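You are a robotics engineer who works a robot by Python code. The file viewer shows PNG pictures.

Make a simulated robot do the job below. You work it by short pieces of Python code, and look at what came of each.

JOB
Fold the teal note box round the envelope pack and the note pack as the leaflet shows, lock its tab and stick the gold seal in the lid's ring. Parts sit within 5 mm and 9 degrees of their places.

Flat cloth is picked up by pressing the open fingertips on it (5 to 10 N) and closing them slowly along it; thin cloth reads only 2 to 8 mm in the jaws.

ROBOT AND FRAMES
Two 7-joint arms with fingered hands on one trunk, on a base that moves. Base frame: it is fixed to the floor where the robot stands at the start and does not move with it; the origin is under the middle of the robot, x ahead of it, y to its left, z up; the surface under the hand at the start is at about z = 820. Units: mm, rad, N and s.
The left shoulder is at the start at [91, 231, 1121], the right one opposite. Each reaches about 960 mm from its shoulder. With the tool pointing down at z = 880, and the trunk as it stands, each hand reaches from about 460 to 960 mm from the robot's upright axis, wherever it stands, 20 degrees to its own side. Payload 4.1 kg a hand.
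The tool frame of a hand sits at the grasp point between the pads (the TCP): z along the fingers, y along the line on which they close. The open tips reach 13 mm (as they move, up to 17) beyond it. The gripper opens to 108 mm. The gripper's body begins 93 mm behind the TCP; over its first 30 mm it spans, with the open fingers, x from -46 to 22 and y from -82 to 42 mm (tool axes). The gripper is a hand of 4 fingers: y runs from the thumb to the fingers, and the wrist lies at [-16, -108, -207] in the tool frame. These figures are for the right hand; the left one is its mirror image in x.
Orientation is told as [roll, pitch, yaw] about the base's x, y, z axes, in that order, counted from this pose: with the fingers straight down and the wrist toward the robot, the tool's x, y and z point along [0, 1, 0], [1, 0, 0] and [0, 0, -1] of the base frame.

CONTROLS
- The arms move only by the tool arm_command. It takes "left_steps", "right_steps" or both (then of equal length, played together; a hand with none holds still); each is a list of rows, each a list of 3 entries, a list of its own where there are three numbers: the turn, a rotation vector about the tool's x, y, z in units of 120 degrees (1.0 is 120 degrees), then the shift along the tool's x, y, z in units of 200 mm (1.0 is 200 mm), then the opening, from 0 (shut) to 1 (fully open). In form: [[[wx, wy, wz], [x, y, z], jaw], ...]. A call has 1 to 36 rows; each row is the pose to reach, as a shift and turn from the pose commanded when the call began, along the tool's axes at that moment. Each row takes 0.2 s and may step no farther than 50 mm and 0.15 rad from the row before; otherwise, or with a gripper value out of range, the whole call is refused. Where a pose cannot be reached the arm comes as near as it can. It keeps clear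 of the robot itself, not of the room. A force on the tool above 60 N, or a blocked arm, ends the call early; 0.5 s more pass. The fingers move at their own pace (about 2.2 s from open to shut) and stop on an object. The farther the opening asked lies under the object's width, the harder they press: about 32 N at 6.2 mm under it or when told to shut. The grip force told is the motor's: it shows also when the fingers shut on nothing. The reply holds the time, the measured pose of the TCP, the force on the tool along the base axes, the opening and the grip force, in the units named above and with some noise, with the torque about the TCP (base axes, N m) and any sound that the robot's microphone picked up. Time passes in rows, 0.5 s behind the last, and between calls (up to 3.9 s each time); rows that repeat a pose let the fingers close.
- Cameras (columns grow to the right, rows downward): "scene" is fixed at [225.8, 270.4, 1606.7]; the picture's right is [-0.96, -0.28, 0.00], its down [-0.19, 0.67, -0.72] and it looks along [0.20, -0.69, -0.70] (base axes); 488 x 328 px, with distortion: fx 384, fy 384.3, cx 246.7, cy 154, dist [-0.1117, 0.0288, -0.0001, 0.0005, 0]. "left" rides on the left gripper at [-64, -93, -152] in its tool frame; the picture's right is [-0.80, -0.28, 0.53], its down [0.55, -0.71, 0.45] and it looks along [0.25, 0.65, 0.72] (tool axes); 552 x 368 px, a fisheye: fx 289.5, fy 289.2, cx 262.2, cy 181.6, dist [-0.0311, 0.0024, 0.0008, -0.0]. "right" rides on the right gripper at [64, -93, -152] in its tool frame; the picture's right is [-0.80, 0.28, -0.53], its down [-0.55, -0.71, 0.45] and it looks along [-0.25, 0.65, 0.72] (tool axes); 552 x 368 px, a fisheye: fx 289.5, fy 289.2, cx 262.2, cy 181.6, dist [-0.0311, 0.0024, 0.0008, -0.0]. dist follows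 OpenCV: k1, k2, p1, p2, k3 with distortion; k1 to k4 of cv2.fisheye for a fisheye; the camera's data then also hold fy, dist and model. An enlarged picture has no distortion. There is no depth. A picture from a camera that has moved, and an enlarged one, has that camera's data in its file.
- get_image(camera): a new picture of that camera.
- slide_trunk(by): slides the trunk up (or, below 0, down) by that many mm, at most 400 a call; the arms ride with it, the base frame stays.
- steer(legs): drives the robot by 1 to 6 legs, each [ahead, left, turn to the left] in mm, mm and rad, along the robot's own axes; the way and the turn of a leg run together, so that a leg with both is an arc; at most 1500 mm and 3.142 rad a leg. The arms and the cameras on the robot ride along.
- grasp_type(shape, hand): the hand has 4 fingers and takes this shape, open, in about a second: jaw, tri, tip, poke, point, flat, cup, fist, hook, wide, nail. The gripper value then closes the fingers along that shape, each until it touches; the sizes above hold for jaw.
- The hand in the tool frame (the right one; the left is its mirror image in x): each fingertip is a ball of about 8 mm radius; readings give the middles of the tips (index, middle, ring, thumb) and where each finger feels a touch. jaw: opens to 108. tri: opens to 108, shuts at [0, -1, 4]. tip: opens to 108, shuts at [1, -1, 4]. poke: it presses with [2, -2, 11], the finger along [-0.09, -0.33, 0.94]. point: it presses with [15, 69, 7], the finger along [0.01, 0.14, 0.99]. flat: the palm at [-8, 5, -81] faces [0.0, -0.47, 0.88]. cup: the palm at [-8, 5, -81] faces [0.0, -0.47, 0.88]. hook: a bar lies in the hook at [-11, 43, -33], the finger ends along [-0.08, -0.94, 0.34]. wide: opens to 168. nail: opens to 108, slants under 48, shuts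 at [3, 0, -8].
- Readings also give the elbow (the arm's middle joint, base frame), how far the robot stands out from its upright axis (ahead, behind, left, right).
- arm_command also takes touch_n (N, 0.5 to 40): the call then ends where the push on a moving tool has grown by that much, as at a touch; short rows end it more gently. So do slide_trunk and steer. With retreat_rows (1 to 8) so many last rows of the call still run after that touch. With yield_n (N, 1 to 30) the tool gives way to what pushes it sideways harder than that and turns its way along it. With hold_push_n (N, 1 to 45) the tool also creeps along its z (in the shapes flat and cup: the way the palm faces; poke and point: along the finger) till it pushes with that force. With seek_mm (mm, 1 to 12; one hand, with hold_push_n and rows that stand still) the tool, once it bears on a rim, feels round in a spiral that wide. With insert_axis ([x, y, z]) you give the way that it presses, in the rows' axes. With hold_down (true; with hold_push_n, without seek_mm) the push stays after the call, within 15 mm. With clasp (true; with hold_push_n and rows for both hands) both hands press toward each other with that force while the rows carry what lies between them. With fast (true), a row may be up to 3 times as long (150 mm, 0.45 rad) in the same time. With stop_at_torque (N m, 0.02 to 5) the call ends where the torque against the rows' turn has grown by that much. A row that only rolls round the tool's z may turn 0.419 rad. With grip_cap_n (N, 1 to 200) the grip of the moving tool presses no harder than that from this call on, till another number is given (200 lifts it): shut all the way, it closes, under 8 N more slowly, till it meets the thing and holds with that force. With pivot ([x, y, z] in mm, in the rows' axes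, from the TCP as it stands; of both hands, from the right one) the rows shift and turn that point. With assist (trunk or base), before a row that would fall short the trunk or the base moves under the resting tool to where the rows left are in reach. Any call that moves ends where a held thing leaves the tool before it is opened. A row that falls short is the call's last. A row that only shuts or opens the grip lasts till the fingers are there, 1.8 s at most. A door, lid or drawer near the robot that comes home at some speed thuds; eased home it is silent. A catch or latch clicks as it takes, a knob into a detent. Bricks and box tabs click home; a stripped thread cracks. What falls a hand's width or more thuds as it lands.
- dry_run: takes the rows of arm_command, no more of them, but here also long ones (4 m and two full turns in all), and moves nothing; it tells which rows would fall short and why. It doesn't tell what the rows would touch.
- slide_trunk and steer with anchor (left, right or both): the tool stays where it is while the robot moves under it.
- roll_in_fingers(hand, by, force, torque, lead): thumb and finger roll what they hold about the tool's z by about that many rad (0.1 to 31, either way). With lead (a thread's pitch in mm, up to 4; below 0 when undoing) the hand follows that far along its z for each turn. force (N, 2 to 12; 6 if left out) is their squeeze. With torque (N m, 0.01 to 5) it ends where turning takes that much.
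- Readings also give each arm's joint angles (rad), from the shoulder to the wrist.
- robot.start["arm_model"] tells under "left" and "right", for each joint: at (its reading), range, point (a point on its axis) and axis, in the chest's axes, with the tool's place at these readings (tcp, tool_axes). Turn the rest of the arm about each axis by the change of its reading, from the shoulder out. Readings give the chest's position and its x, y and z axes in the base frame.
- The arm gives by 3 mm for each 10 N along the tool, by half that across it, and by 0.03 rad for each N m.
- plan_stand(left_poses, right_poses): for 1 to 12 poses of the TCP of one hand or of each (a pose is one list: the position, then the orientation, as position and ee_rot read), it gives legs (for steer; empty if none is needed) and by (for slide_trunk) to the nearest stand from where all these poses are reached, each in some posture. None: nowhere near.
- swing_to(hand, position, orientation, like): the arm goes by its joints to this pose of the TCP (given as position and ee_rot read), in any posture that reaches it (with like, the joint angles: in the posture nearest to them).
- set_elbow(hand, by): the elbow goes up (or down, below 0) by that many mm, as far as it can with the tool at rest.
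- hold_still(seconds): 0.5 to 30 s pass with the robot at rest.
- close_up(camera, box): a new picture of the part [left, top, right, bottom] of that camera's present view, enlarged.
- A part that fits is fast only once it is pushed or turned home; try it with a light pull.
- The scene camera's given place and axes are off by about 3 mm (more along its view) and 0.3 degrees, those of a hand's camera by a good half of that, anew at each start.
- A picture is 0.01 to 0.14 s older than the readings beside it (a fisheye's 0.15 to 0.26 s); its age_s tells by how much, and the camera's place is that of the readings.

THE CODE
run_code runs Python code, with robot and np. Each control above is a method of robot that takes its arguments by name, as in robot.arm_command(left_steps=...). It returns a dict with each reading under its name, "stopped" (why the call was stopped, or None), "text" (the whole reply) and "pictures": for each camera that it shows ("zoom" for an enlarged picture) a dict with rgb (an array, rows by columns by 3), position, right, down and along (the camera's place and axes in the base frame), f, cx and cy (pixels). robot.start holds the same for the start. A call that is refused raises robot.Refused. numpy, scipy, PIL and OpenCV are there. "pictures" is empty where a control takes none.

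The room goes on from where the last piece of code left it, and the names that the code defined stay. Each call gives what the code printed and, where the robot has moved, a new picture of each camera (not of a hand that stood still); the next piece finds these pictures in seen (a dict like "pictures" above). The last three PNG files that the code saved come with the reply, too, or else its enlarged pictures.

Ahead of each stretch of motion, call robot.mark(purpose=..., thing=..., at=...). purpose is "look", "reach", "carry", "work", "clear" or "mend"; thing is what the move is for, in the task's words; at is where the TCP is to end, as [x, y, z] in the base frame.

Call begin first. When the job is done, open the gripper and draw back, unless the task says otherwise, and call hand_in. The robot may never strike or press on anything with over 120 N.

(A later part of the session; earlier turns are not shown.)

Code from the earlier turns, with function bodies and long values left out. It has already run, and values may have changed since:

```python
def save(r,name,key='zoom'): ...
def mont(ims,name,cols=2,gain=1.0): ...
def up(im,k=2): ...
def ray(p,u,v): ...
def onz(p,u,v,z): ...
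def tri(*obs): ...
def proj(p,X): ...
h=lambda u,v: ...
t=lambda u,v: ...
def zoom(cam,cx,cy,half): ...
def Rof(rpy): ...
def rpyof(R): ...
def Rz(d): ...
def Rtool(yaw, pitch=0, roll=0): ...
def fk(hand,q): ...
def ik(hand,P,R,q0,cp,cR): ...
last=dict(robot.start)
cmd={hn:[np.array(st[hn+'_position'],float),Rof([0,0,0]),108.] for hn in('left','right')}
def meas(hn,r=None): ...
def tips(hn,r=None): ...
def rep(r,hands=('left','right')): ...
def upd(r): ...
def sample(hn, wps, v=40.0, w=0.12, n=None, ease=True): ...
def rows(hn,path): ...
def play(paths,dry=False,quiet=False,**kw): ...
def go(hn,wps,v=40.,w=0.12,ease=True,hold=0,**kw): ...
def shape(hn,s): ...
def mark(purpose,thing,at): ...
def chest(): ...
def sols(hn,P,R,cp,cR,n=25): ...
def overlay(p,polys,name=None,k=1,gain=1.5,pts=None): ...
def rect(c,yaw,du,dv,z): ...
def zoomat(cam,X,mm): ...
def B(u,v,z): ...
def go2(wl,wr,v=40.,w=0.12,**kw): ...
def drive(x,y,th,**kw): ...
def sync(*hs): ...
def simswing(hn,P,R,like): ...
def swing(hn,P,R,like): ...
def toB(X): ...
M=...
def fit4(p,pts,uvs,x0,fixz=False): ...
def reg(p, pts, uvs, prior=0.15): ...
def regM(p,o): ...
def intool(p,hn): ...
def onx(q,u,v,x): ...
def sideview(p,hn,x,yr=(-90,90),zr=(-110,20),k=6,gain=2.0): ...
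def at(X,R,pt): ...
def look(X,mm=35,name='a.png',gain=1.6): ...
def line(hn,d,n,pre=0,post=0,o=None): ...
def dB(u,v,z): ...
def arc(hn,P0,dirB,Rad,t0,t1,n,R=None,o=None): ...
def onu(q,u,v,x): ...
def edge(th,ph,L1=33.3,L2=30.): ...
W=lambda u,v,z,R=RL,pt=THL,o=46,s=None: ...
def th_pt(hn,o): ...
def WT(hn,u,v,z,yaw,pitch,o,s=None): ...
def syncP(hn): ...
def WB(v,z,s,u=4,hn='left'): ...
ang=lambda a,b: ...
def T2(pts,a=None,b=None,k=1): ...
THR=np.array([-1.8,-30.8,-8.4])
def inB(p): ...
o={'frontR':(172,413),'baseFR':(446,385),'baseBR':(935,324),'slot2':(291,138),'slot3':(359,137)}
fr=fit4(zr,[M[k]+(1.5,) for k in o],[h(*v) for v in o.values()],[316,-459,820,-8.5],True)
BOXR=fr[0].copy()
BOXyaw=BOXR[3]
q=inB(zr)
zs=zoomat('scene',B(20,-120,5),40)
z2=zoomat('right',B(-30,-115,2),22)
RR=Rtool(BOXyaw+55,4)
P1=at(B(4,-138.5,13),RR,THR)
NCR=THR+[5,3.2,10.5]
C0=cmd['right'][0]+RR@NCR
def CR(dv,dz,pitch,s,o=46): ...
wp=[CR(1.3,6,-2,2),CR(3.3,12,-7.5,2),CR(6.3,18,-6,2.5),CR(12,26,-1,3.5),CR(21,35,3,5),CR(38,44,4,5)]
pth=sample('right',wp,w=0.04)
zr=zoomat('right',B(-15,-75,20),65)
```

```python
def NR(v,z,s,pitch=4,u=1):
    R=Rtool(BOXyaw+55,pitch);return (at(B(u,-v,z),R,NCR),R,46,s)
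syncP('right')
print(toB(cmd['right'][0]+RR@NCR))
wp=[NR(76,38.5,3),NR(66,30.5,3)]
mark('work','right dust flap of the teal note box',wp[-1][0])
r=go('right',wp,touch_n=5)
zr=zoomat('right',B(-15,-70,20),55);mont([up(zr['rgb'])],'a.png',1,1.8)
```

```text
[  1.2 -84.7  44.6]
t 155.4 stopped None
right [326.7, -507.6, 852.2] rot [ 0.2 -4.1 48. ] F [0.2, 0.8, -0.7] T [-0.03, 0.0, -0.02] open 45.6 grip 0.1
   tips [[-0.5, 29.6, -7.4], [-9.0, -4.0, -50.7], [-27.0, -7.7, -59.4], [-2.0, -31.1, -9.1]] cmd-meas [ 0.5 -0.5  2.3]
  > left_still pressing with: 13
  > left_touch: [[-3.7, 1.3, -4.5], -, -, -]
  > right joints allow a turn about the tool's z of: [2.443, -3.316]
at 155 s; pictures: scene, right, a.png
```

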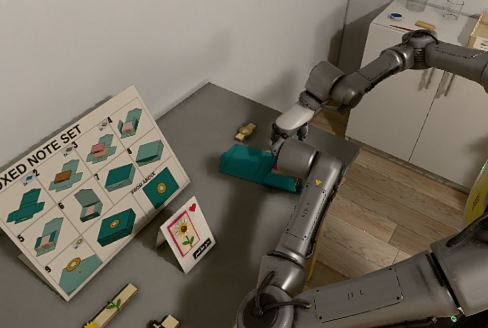

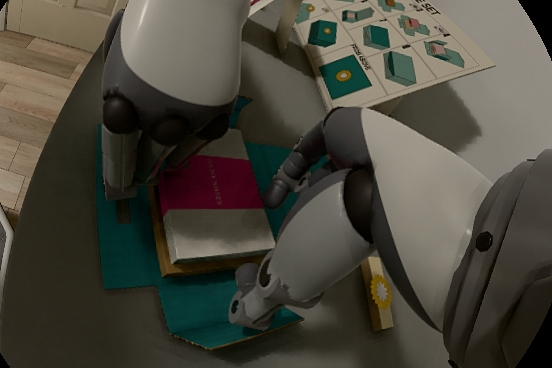

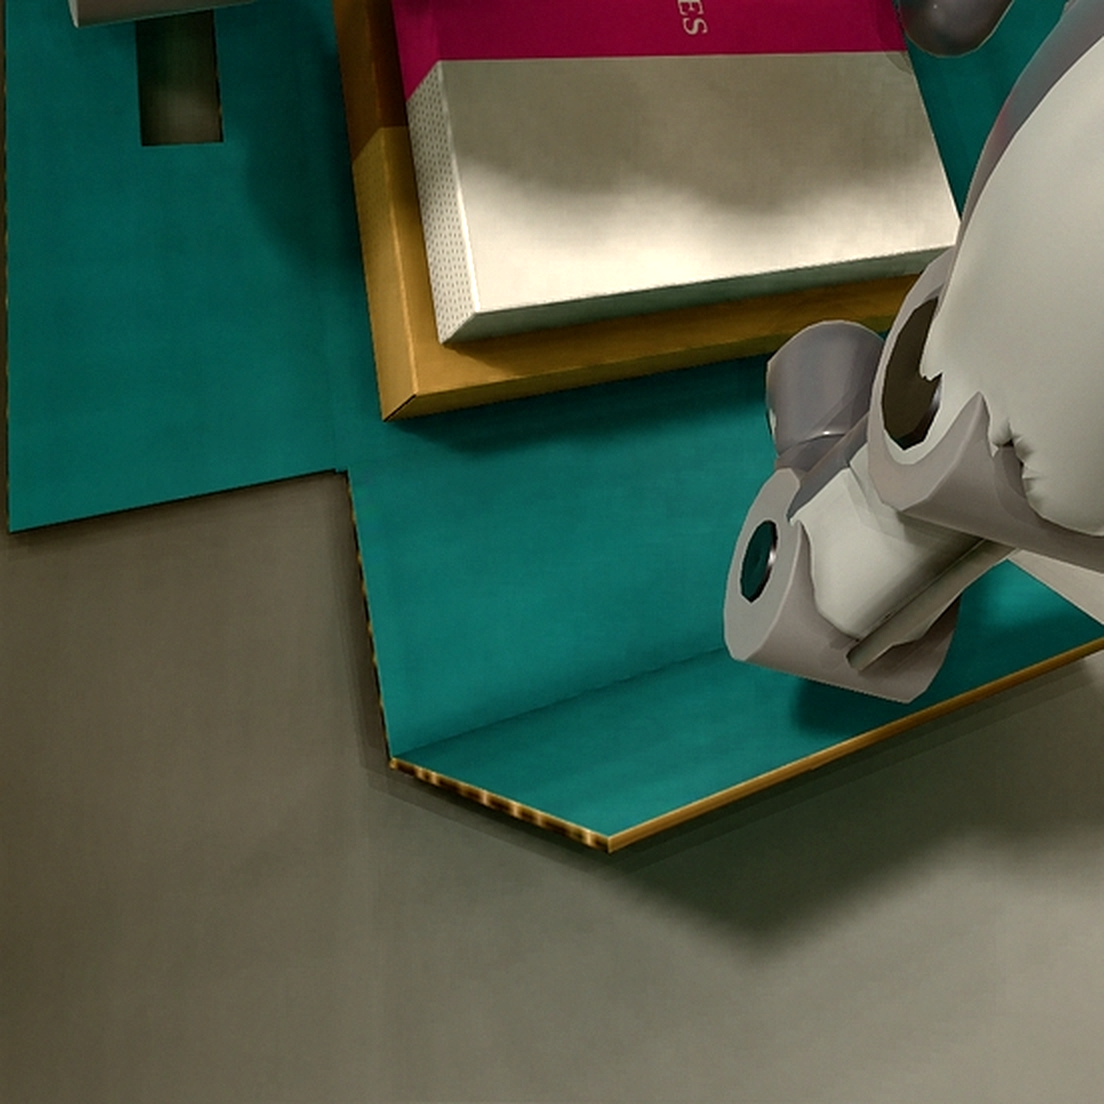

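```python
o={'frontR':(10,530),'baseFR':(348,469),'slot2':(142,146),'slot3':(223,143)}
fr=fit4(zr,[M[k]+(1.5,) for k in o],[h(*v) for v in o.values()],[316,-459,820,-8.5],True);print(fr)
q=inB(zr);b0=onz(q,*h(348,469),1.5);k_=onx(q,*h(391,762),b0[0]);t_=onx(q,*h(609,843),b0[0]+10);print(b0,k_,t_)
print(np.linalg.norm((k_-b0)[1:]),np.linalg.norm((t_-k_)[1:]))
z2=zoomat('scene',B(20,-100,20),50);mont([z2['rgb']],'a.png',1,1.8)
```

```text
(array([ 315.2, -460.3,  820. ,   -5.9]), np.float64(1.5738631854053438))
[-42.1 -62.5   1.5] [-42.1 -93.9   8. ] [ -32.1 -105.4   37.1]
32.032100668966585 31.324086448726263
at 155 s; pictures: a.png
```

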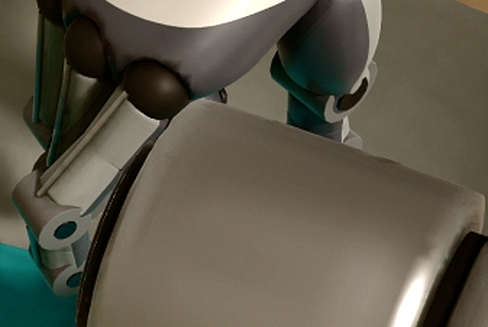

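```python
BOX=np.array([315.2,-460.3,820]);BOXyaw=-6.3
def BR(v,z,s,pitch=32,u=4,yaw=58):
    R=Rtool(BOXyaw+yaw,pitch);return (at(B(u,-v,z),R,THR),R,46,s)
syncP('right')
wp=[BR(78,58,8,8,yaw=55),BR(108,58,12,20),BR(122,38,10,30),BR(114,13,9),BR(106,11,5)]
d=go('right',wp+[BR(60,30,10)],dry=True)
if 'short' not in d['text']:
    mark('work','right side wall of the teal note box',BR(100,11,1)[0])
    r=go('right',wp,w=0.08,quiet=True)
    r=go('right',[BR(98.5,11,1.6)],ease=False,touch_n=2)
    print([toB(t_) for t_ in tips('right')],r['right_elbow'])
zr=zoomat('right',B(-10,-85,20),55);mont([zr['rgb']],'a.png',1,1.8)
```

```text
every row is in reach
right fingertips at the last pose, as now bent (base frame): [[344.0, -478.0, 882.0], [318.0, -525.0, 901.0], [327.0, -543.0, 906.0], [313.0, -521.0, 851.0]]
t 160.2 stopped stopped in row 5 (right hand): the force on the tool changed by as much as was asked; the commanded pose now lies on the row's line, as far along as the tool got
right [325.5, -538.7, 841.4] rot [  0.2 -32.1  51.8] F [0.0, -1.6, 0.3] T [0.0, 0.01, 0.03] open 46.7 grip 0.1
   tips [[-0.5, 29.6, -7.4], [-9.0, -4.0, -50.7], [-27.0, -7.7, -59.4], [-1.9, -30.7, -8.4]] cmd-meas [0. 0. 0.]
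  > left_still pressing with: 13
  > left_touch: [[-4.1, 0.7, -4.3], -, -, -]
  > right_touch: [-, -, -, [2.0, -26.7, -6.2]]
  > right joints allow a turn about the tool's z of: [0.0, 0.0]
  > stopped in row 5 (right hand): the force on the tool changed by as much as was asked; the commanded pose now lies on the row's line, as far along as the tool got
[array([ 30.5, -59.1,  43.4]), array([  10.6, -107.4,   62.2]), array([  21.9, -123.5,   67.5]), array([   4.4, -103.7,   12.2])] [-80.8, -873.6, 1035.4]
at 160 s; pictures: scene, right, a.png
```

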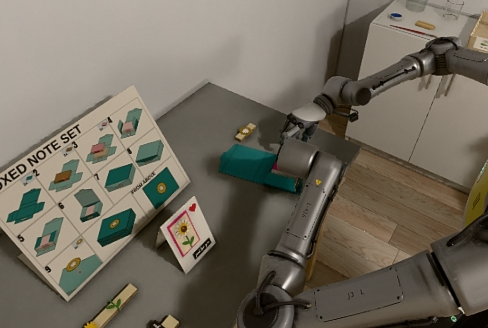

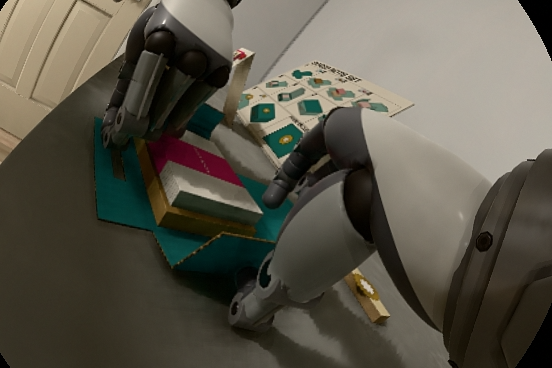

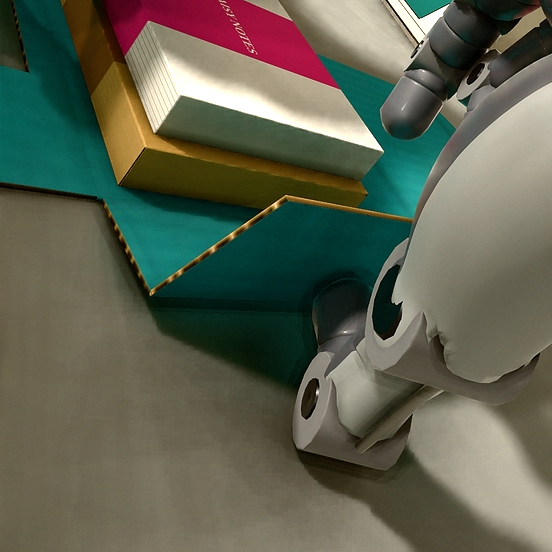

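```python
print(last['right_joint angles'])
wp=[BR(*a) for a in((101.5,15,2.5),(97,20.5,3),(90.5,26,4),(81,30.5,4),(70.5,31.5,4),(64.5,30.5,3))]
d=go('right',wp,dry=True)
if 'short' not in d['text']:
    mark('work','right side wall of the teal note box',wp[-1][0])
    r=go('right',wp,touch_n=7)
    print([toB(t_) for t_ in tips('right')],r['right_joint angles'])
zr=zoomat('right',B(-20,-50,20),50);mont([up(zr['rgb'])],'a.png',1,1.8)
```

```text
[0.764, 1.019, -1.072, 2.014, 1.525, -0.272, -0.408]
every row is in reach
right fingertips at the last pose, as now bent (base frame): [[343.0, -481.0, 881.0], [318.0, -528.0, 900.0], [327.0, -545.0, 906.0], [312.0, -524.0, 850.0]]
t 163.7 stopped None
right [329.5, -498.6, 860.3] rot [  0.2 -32.1  51.8] F [0.4, -0.9, 0.9] T [-0.05, 0.01, 0.03] open 46.8 grip 0.0
   tips [[-0.5, 29.6, -7.4], [-9.0, -4.0, -50.7], [-27.0, -7.7, -59.4], [-1.7, -32.2, -8.6]] cmd-meas [ 0.1 -1.1 -0.6]
  > left_still pressing with: 13
  > left_touch: [[-4.4, 1.0, -4.0], -, -, -]
  > right_touch: [-, -, -, [3.2, -28.9, 1.8]]
  > right joints allow a turn about the tool's z of: [2.269, 0.0]
[array([ 30. , -18.8,  62.3]), array([ 10.2, -67.1,  81.1]), array([ 21.4, -83.2,  86.4]), array([  3.1, -64.5,  30.5])] [0.724, 0.929, -1.016, 2.056, 1.192, -0.354, -0.112]
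at 164 s; pictures: scene, right, a.png
```

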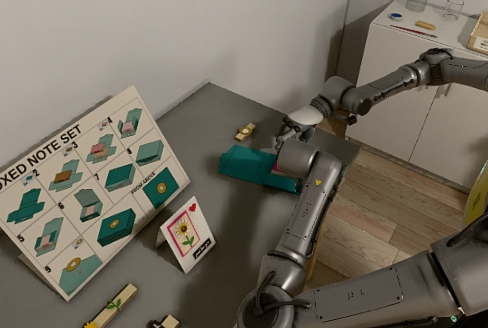

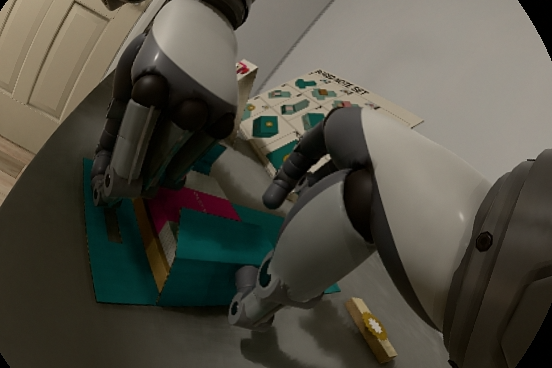

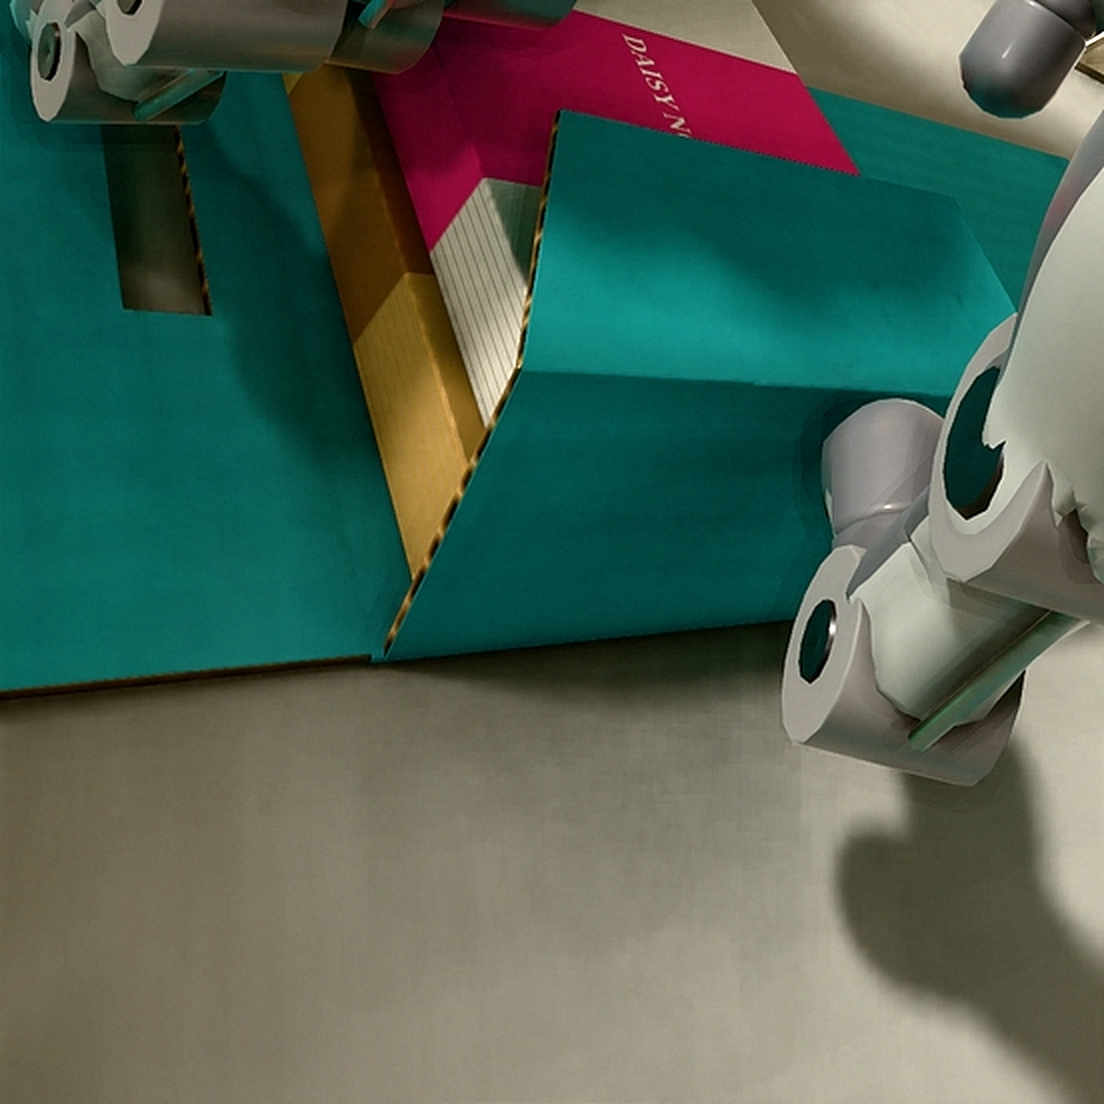

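```python
q=inB(zr);b0=onz(q,*h(386,655),1.5);k_=onx(q,*h(521,370),b0[0]);t_=onx(q,*h(559,111),b0[0]+10);print(b0,k_,t_)
mir=lambda a:np.array([a[0],-a[1],a[2]])
print(np.linalg.norm((k_-b0)[1:]),np.linalg.norm((t_-k_)[1:]),ang(mir(b0),mir(k_)),ang(mir(k_),mir(t_)))
print('slot',onz(q,*h(122,309),1.5),onz(q,*h(212,315),1.5),'note band',onz(q,*h(483,178),27),'env band',onz(q,*h(406,273),14.3),onz(q,*h(355,345),1.5))
```

```text
[-43.  -62.1   1.5] [-43.  -52.6  31.7] [-33.  -19.5  39.2]
31.686035001593982 33.931536982134176 107.38190218112419 167.21183406191554
slot [-64.7 -20.    1.5] [-55.3 -19.5   1.5] note band [-35.7 -18.8  27. ] env band [-39.4 -22.6  14.3] [-39.1 -22.    1.5]
at 164 s; pictures: none, as the robot has not moved
```

```python
wp=[BR(*a) for a in((86,33,9),(87,52,9),(77,54,5),(70.5,46,4),(67.5,38.5,3))]
mark('work','right dust flap of the teal note box',wp[-1][0])
r=go('right',wp,touch_n=4)
print([toB(t_) for t_ in tips('right')],r['right_joint angles'])
zr=zoomat('right',B(-20,-55,20),50);mont([up(zr['rgb'])],'a.png',1,1.8)
```

```text
t 168.1 stopped stopped in row 14 (right hand): the force on the tool changed by as much as was asked; the commanded pose now lies on the row's line, as far along as the tool got
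right [330.4, -501.7, 868.9] rot [  0.2 -32.1  51.7] F [0.5, -0.5, 0.7] T [-0.06, 0.01, -0.03] open 45.6 grip 0.0
   tips [[-0.5, 29.6, -7.4], [-9.0, -4.0, -50.7], [-27.0, -7.7, -59.4], [-2.4, -30.9, -8.9]] cmd-meas [0. 0. 0.]
  > left_still pressing with: 13
  > left_touch: [[-4.3, 0.8, -3.8], -, -, -]
  > right_touch: [-, -, -, [2.1, -36.9, -1.9]]
  > right joints allow a turn about the tool's z of: [2.094, 0.0]
  > stopped in row 14 (right hand): the force on the tool changed by as much as was asked; the commanded pose now lies on the row's line, as far along as the tool got
[array([ 31.3, -21.8,  70.9]), array([ 11.4, -70.1,  89.7]), array([ 22.6, -86.2,  95. ]), array([  5.3, -67. ,  40. ])] [0.74, 0.946, -1.014, 2.068, 1.204, -0.358, -0.099]
at 168 s; pictures: scene, right, a.png
```

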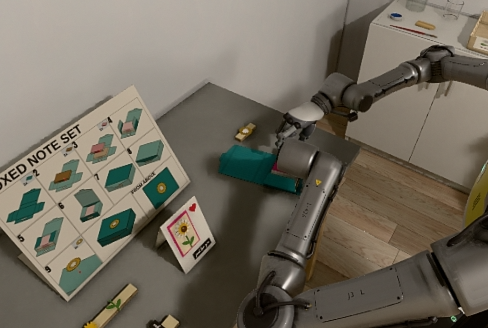

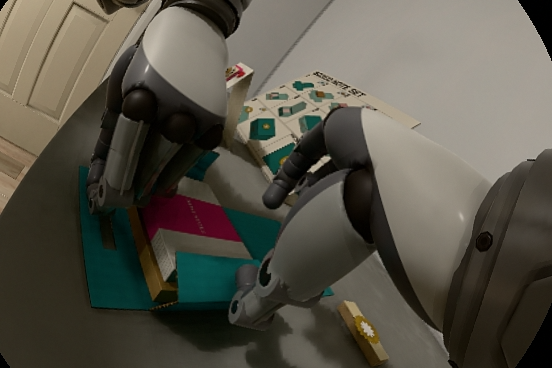

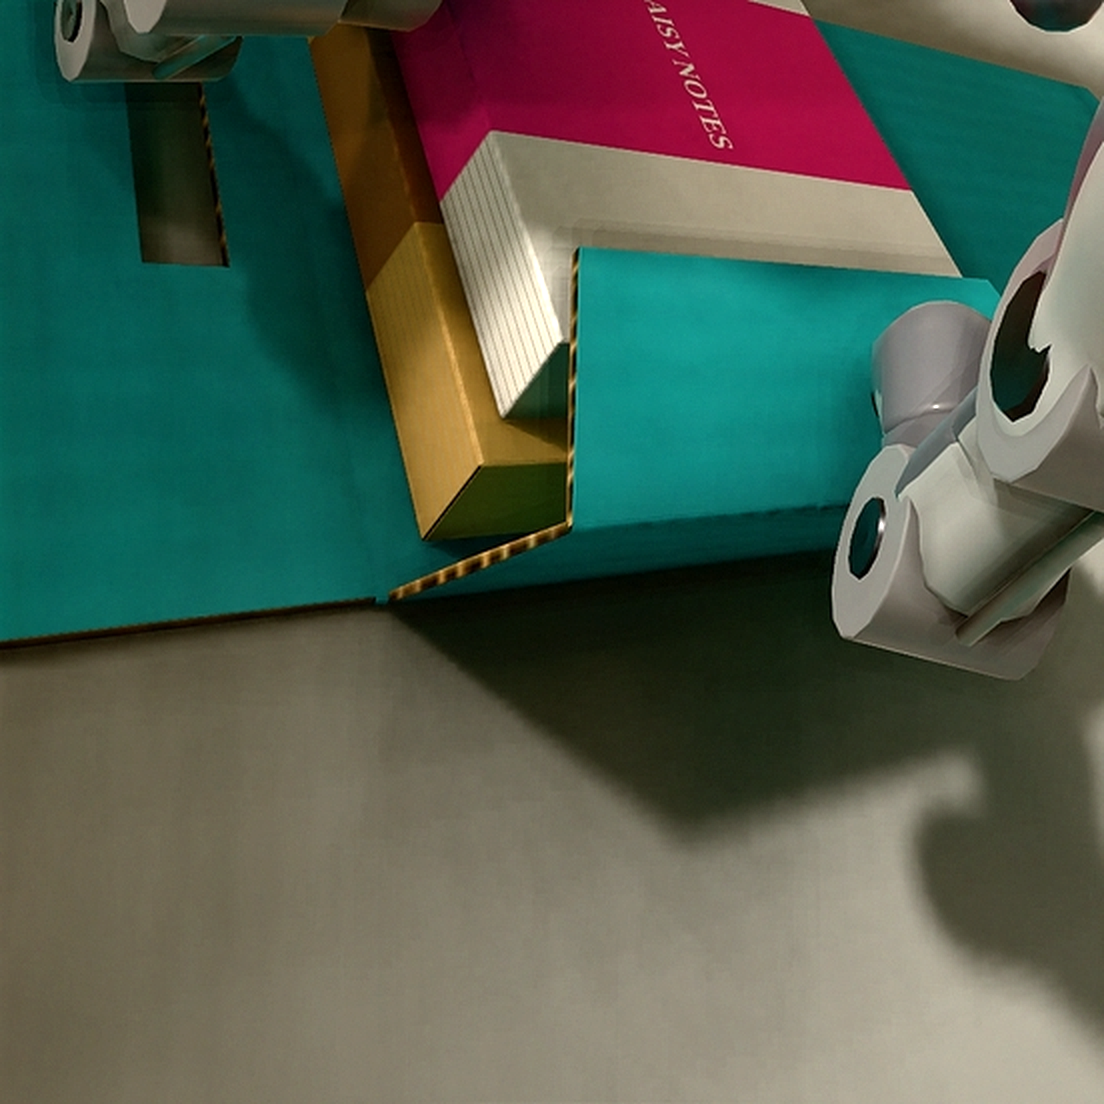

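```python
q=inB(zr);b0=onz(q,*h(391,597),1.5);k_=onx(q,*h(570,525),b0[0]);t_=onx(q,*h(577,249),b0[0]+10);print(b0,k_,t_)
print(np.linalg.norm((k_-b0)[1:]),np.linalg.norm((t_-k_)[1:]),ang(mir(b0),mir(k_)),ang(mir(k_),mir(t_)))
print('slot',onz(q,*h(142,262),1.5),onz(q,*h(231,267),1.5),'note band',onz(q,*h(492,130),27),'note',onz(q,*h(562,342),27),'env',onz(q,*h(482,463),14.3),onz(q,*h(423,540),1.5))
```

```text
[-42.9 -60.7   1.5] [-42.9 -73.4  31.4] [-32.9 -39.8  31.9]
32.46963750211258 33.6501927951222 66.8733074608132 179.05454914601995
slot [-64.7 -18.3   1.5] [-55.1 -18.    1.5] note band [-35.3 -16.4  27. ] note [-34.4 -48.7  27. ] env [-38.2 -54.3  14.3] [-38.3 -54.5   1.5]
at 168 s; pictures: none, as the robot has not moved
```

```python
P=cmd['right'][0].copy();R_=cmd['right'][1]
mark('work','right dust flap of the teal note box',P+dB(0,-4.5,-3))
r=go('right',[(P+dB(0,-4.5,-3.2),R_,46,1.3)],ease=False,touch_n=5)
zr=zoomat('right',B(-20,-55,20),50);mont([up(zr['rgb'])],'a.png',1,1.8)
```

```text
t 169.6 stopped None
right [328.0, -505.9, 866.0] rot [  0.  -32.   51.8] F [1.0, -1.2, 3.4] T [-0.07, 0.05, 0.03] open 46.0 grip 0.0
   tips [[-0.5, 29.6, -7.4], [-9.0, -4.0, -50.7], [-27.0, -7.7, -59.4], [-2.4, -30.9, -8.9]] cmd-meas [ 1.9 -0.3 -0.3]
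  > left_still pressing with: 13
  > left_touch: [[-4.1, 1.1, -3.5], -, -, -]
  > right_touch: [-, -, -, [1.8, -37.6, -2.1]]
  > right joints allow a turn about the tool's z of: [2.094, 0.0]
at 170 s; pictures: scene, right, a.png
```

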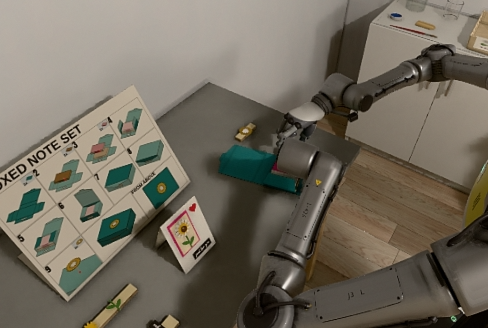

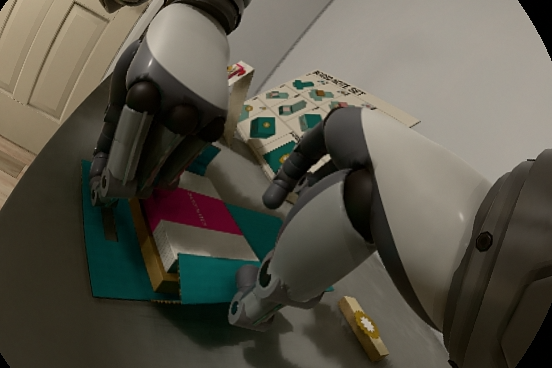

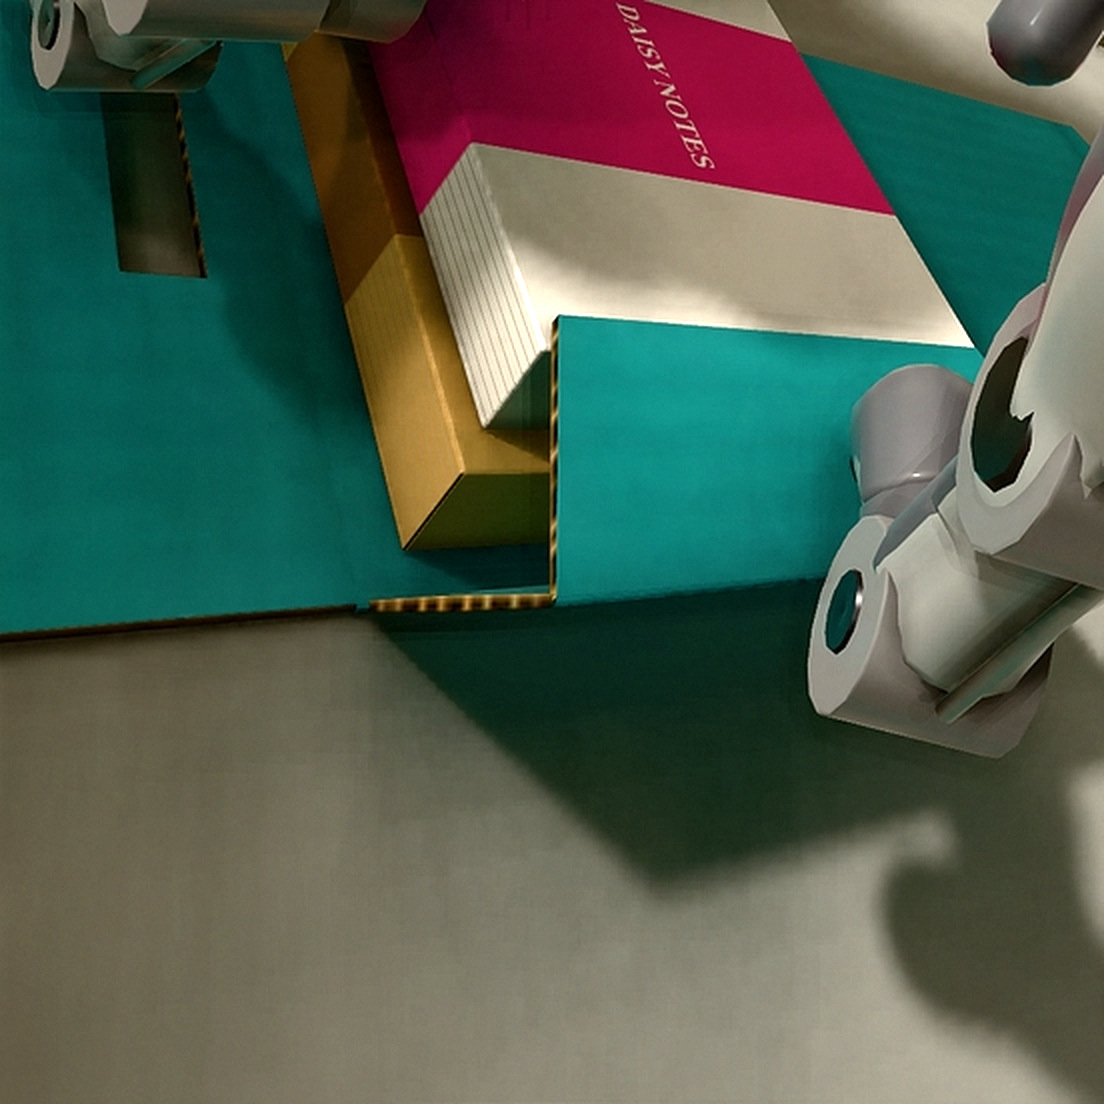

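```python
syncP('left');syncP('right')
RHr=Rtool(BOXyaw+50,0);PHr=B(150,-3,11)
RF=Rtool(BOXyaw-90,0);PF=B(-90,0,9)
wr=[BR(80,50,5),BR(88,78,12,24),(B(95,-40,70),Rtool(BOXyaw+52,8),20,22),(PHr,RHr,0,20)]
wl=[(cmd['left'][0]+[0,0,13],RF,0,3),(B(-86,4,15),RF,0,4),(PF,RF,0,2)]
d=go2(wl+[(B(-38,0,33),)],wr+[(PHr-[0,0,9],)],dry=True)
if 'short' not in d['text']:
    mark('reach','front wall of the teal note box',PF)
    r=go2(wl,wr,grip_cap_n=10);print(r['right_joint angles'],r['left_joint angles'],r['left_elbow'])
    print([toB(t_) for t_ in tips('right')],[toB(t_) for t_ in tips('left')])
zr=zoomat('right',B(150,0,0),75); zl=zoomat('left',B(-70,0,5),75)
mont([up(zr['rgb'])],'a.png',1,1.6);mont([up(zl['rgb'])],'b.png',1,1.6)
```

```text
every row is in reach
left fingertips at the last pose, as now bent (base frame): [[274.0, -458.0, 857.0], [288.0, -452.0, 912.0], [306.0, -451.0, 919.0], [276.0, -448.0, 858.0]]
right fingertips at the last pose, as now bent (base frame): [[487.0, -459.0, 830.0], [468.0, -489.0, 873.0], [478.0, -505.0, 882.0], [444.0, -503.0, 831.0]]
t 173.6 stopped None
left [226.4, -449.5, 824.3] rot [ -0.2  -0.2 -96.5] F [0.4, 0.4, 0.2] T [0.02, -0.01, -0.03] open 0.0 grip 10.6
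   tips [[-3.2, 5.9, -7.1], [8.8, -2.1, -63.1], [26.8, -5.6, -70.0], [-3.2, -3.7, -9.0]] cmd-meas [-0.7 -0.9  4.7]
right [466.0, -480.2, 833.3] rot [-0.2 -0.3 43.5] F [-0.9, -1.0, -0.7] T [0.03, -0.02, -0.01] open 0.1 grip 9.5
   tips [[3.4, 6.1, -7.4], [-9.2, -4.0, -51.6], [-26.5, -6.7, -60.5], [1.8, -6.4, -10.2]] cmd-meas [-2.   0.5 -2.3]
  > left joints allow a turn about the tool's z of: [1.222, -1.396]
  > right joints allow a turn about the tool's z of: [2.618, -1.047]
[1.166, 0.559, -1.192, 1.508, 1.213, -0.873, 0.099] [0.785, 0.628, -1.038, 2.217, 0.946, -1.189, 0.152] [244.1, -6.3, 954.4]
[array([153.4,   3.6,  20.7]), array([156.2, -12.4,  64.9]), array([167.6, -25.6,  73.8]), array([146.5,  -7. ,  23.5])] [array([-92.6,  -4.9,  11.4]), array([-80.4,   3.2,  67.4]), array([-62.3,   6.7,  74.2]), array([-92.6,   4.7,  13.3])]
at 174 s; pictures: scene, right, left, a.png, b.png
```

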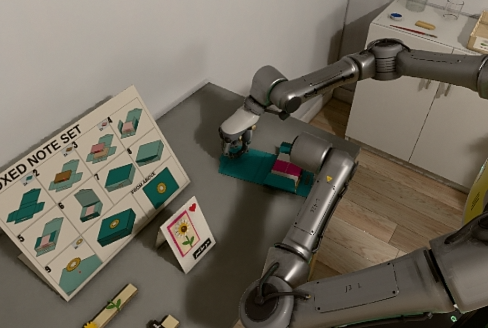

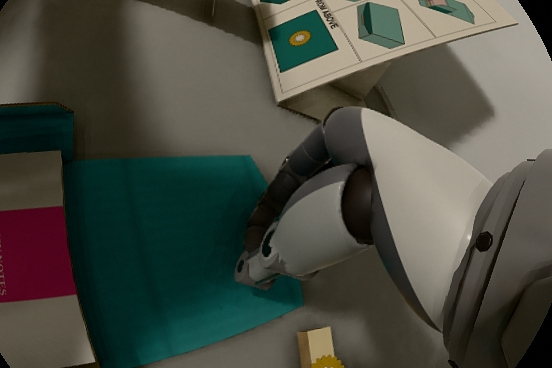

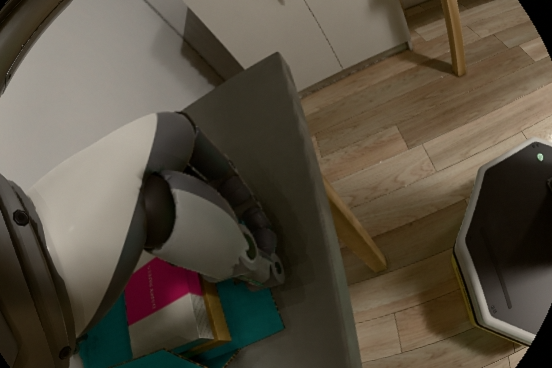

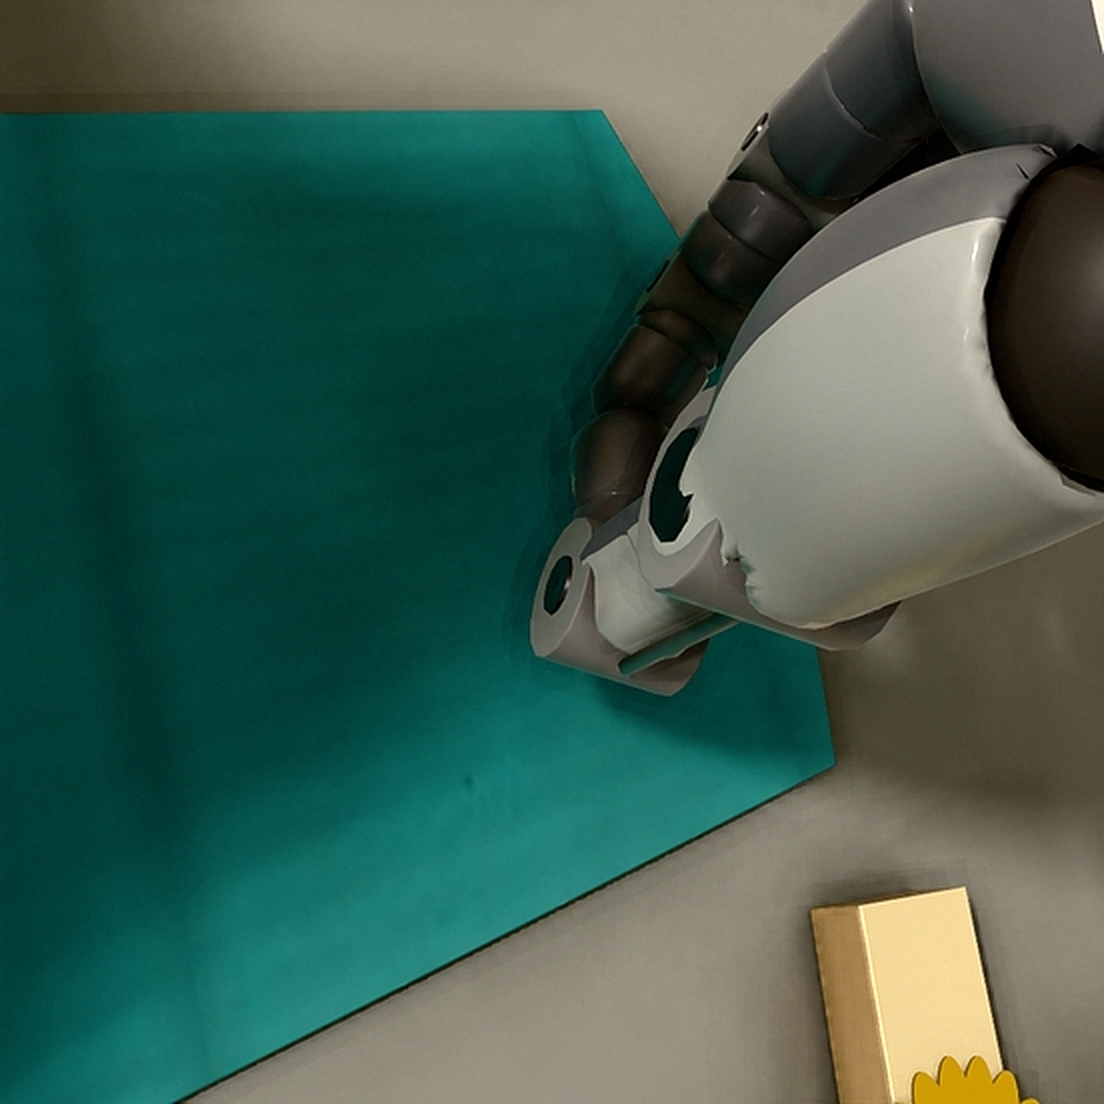

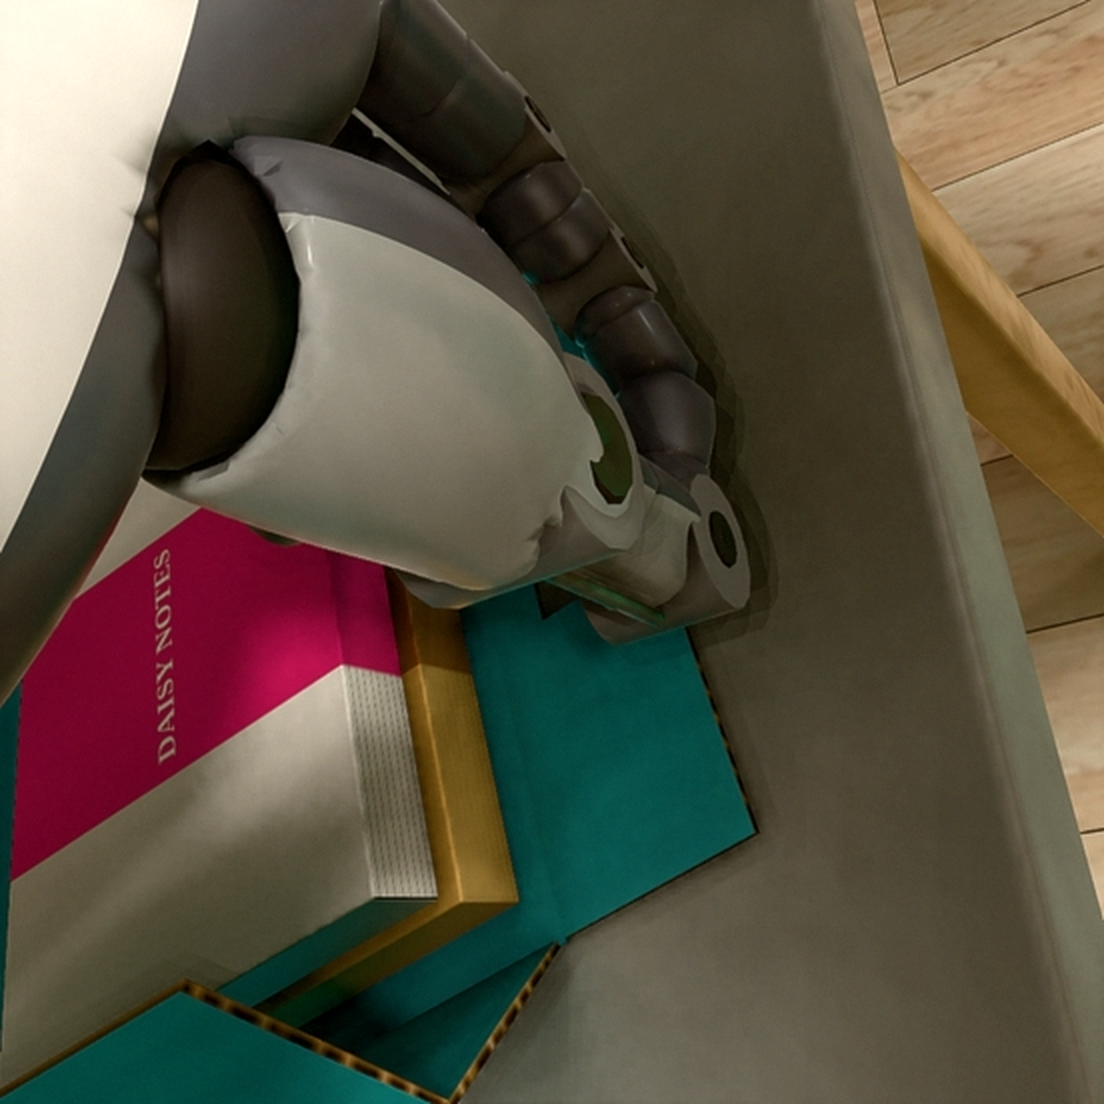

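```python
ql=inB(zl);print(onz(ql,*h(756,832),1.5),onz(ql,*h(690,630),1.5),onz(ql,*h(566,938),1.5),'note',onz(ql,*h(373,897),27),'env',onz(ql,*h(518,902),1.5))
qr=inB(zr);print('lip',onz(qr,*h(601,110),1.5),onz(qr,*h(835,762),1.5),'lipcrease',onz(qr,*h(573,112),1.5),'lidcrease',onz(qr,*h(30,113),1.5),onz(qr,*h(212,1082),1.5),'block',onz(qr,*h(812,912),0))
ue=(onz(ql,*h(756,832),1.5)[0]+onz(ql,*h(690,630),1.5)[0])/2
syncP('left');syncP('right')
mark('work','teal note box',PHr-[0,0,10])
r=play({'right':[tuple(cmd['right'])]*7},hold_push_n=10,hold_down=True)
du=(ue-6+1.0)-toB(tips('left')[0])[0];print(du)
mark('reach','front wall of the teal note box',cmd['left'][0]+dB(du,0,-2))
r=play({'left':line('left',dB(du,0,0),6,pre=3)},hold_push_n=1.5)
print([toB(t_) for t_ in tips('left')])
```

```text
[-78.   60.4   1.5] [-77.8  32.3   1.5] [-45.4  61.5   1.5] note [-35.   52.8  27. ] env [-38.6  54.5   1.5]
lip [177.6  68.8   1.5] [181.2 -54.5   1.5] lipcrease [170.7  68.2   1.5] lidcrease [76.3 65.8  1.5] [ 80.5 -57.8   1.5] block [168.5 -72.4   0. ]
t 176.0 stopped None
right [467.4, -479.1, 822.2] rot [-0.2 -0.4 43.6] F [1.4, 1.2, 9.0] T [0.04, 0.03, -0.02] open 0.1 grip 9.8
   tips [[3.8, 4.9, -7.9], [-9.7, -3.0, -63.4], [-27.1, -4.3, -71.3], [2.9, -5.4, -9.2]] cmd-meas [0. 0. 0.]
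  > left_mean force: [0.15, -0.12, -0.19]
  > right_mean force: [0.61, 0.25, 6.01]
  > right_still pressing with: 10
  > right joints allow a turn about the tool's z of: [1.222, -1.047]
9.861615172669872
t 178.3 stopped None
left [236.5, -448.2, 821.5] rot [ -0.2  -0.2 -96.7] F [-1.4, -0.1, 1.4] T [0.0, 0.01, 0.01] open 0.0 grip 9.9
   tips [[-3.7, 5.6, -6.8], [8.8, -2.1, -63.1], [26.8, -5.6, -70.0], [-2.9, -4.8, -8.9]] cmd-meas [0. 0. 0.]
  > right_still pressing with: 10
  > left joints allow a turn about the tool's z of: [1.222, -1.396]
[array([-83.3,  -2.2,   8.3]), array([-70.5,   5.6,  64.6]), array([-52.4,   9. ,  71.4]), array([-82.4,   8.2,  10.4])]
at 178 s; pictures: scene, right, left
```

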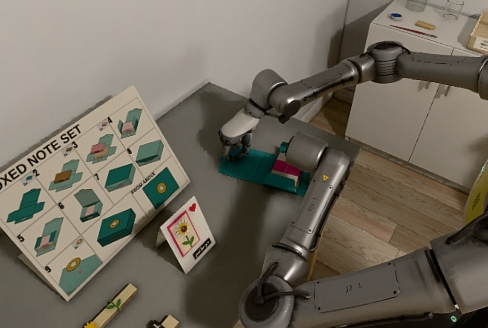

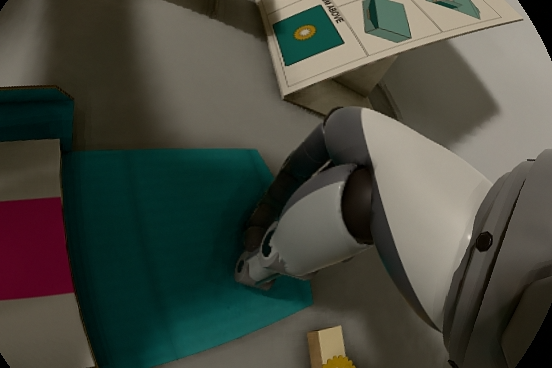

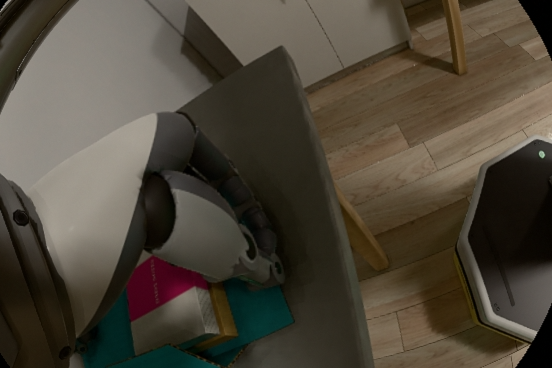

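```python
mark('reach','front wall of the teal note box',cmd['left'][0]+dB(4,0,0))
r=play({'left':line('left',dB(3.5,0,0),3)},hold_push_n=1.5)
if -r['left_ft_force'][0]<3.2:
    r=play({'left':line('left',dB(2.0,0,0),2)},hold_push_n=1.5)
print([toB(t_) for t_ in tips('left')])
zl=zoomat('left',B(-70,20,5),50);mont([zl['rgb']],'b.png',1,1.8)
```

```text
t 179.4 stopped None
left [237.1, -449.9, 820.2] rot [ -0.2  -0.2 -96.7] F [-9.2, 1.6, 1.8] T [-0.01, 0.01, -0.02] open 0.0 grip 9.7
   tips [[-3.7, 5.6, -6.8], [8.9, -2.3, -64.4], [26.8, -5.6, -70.0], [-2.9, -4.8, -8.9]] cmd-meas [0. 0. 0.]
  > right_still pressing with: 10
  > right_touch: [[4.9, 1.1, -3.7], -, -, -]
  > left joints allow a turn about the tool's z of: [1.222, -1.396]
[array([-82.5,  -3.8,   7. ]), array([-69.7,   4.3,  64.6]), array([-51.7,   7.5,  70.1]), array([-81.6,   6.6,   9.1])]
at 179 s; pictures: scene, b.png
```

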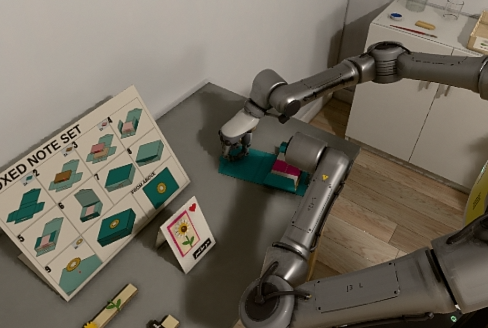

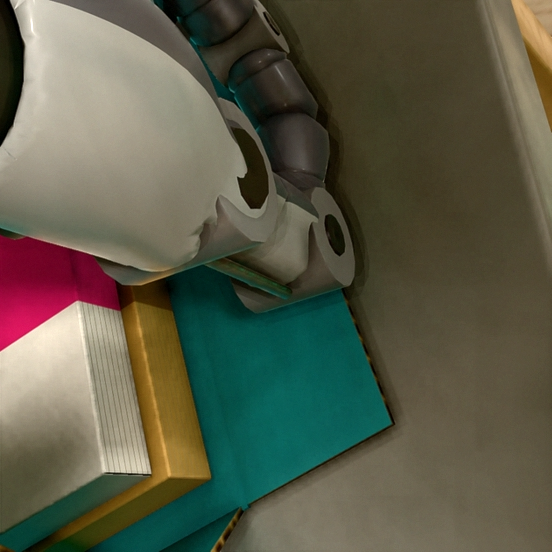

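```python
P0=cmd['left'][0].copy();R_=cmd['left'][1]
ths=np.radians([4,9,16,24,33,42,51,60,69,78,86,93,98,102])
pth=[(P0+dB(31.0*(1-np.cos(t)),0,31.0*np.sin(t)+1.3*min(1,t/0.5)),R_,0) for t in ths]
mark('work','front wall of the teal note box',pth[-1][0])
r=play({'left':pth},touch_n=14)
print([toB(t_) for t_ in tips('left')])
zl=zoomat('left',B(-45,25,15),60);zr=zoomat('right',B(-20,0,25),90);mont([zl['rgb'],zr['rgb']],'b.png',2,1.8)
```

```text
t 182.7 stopped None
left [278.3, -452.2, 852.3] rot [ -0.1  -0.3 -96.5] F [-0.7, 0.2, 0.7] T [-0.01, -0.02, 0.02] open 0.0 grip 10.3
   tips [[-3.7, 5.6, -6.8], [9.4, -1.7, -63.3], [26.9, -4.8, -70.3], [-2.9, -4.8, -8.9]] cmd-meas [-4.  -1.8 -0.5]
  > right_still pressing with: 10
  > left joints allow a turn about the tool's z of: [1.222, -1.571]
[array([-41.3,  -1.5,  39.1]), array([-28. ,   6. ,  95.6]), array([-10.5,   9.1, 102.5]), array([-40.4,   8.9,  41.2])]
at 183 s; pictures: scene, left, b.png
```

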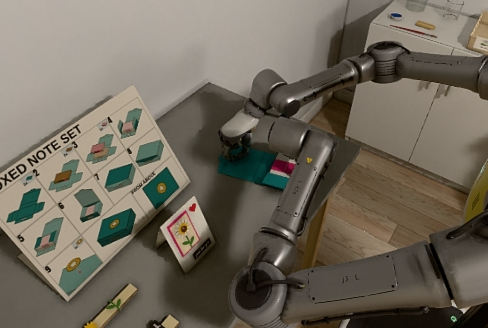

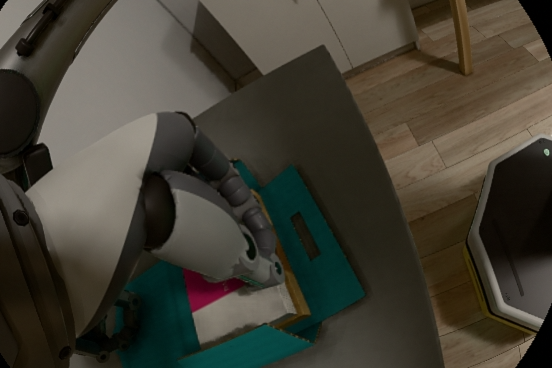

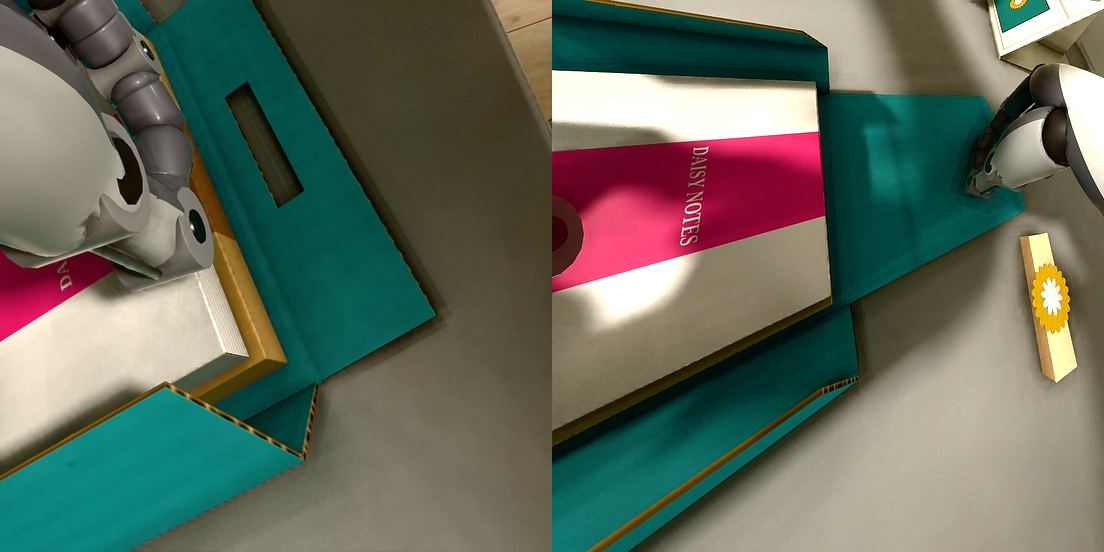

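```python
ql=inB(zl);b0=onz(ql,319,381,1.5);print(b0)
def onv(q,u,v,y):
    o,d=ray(q,u,v);return o+d*(y-o[1])/d[1]
e=onv(ql,436,314,b0[1]);print(e,np.linalg.norm((e-b0)[[0,2]]),ql['position'])
for z in(2,5,8,11,14): print(z,onz(ql,436,314,z),onz(ql,304,191,z*0.6),onz(ql,247,81,z*0.6))
print('note',onz(ql,224,353,27),'env',onz(ql,286,362,1.5))
k_=onx(ql,303,457,b0[0]+1);t_=onx(ql,167,384,b0[0]+11);print(k_,t_,ang(b0,k_),ang(k_,t_))
zs=zoomat('scene',B(-60,0,10),80);mont([up(zs['rgb'])],'a.png',1,1.5)
```

```text
[-42.3  61.4   1.5]
[-76.3  61.4  10. ] 35.036281077088404 [-102.2   97.6  184.2]
2 [-75.2  59.8   2. ] [-59.4  18.1   1.2] [-58.3 -22.4   1.2]
5 [-75.6  60.4   5. ] [-59.9  18.8   3. ] [-58.7 -21.2   3. ]
8 [-76.  61.   8.] [-60.3  19.6   4.8] [-59.2 -20.    4.8]
11 [-76.5  61.7  11. ] [-60.7  20.4   6.6] [-59.6 -18.9   6.6]
14 [-76.9  62.3  14. ] [-61.1  21.2   8.4] [-60.  -17.7   8.4]
note [-32.2  53.   27. ] env [-36.2  54.4   1.5]
[-41.3  77.3  26.9] [-31.3  61.2  55.1] 57.93892226465151 119.85760679723104
at 183 s; pictures: a.png
```

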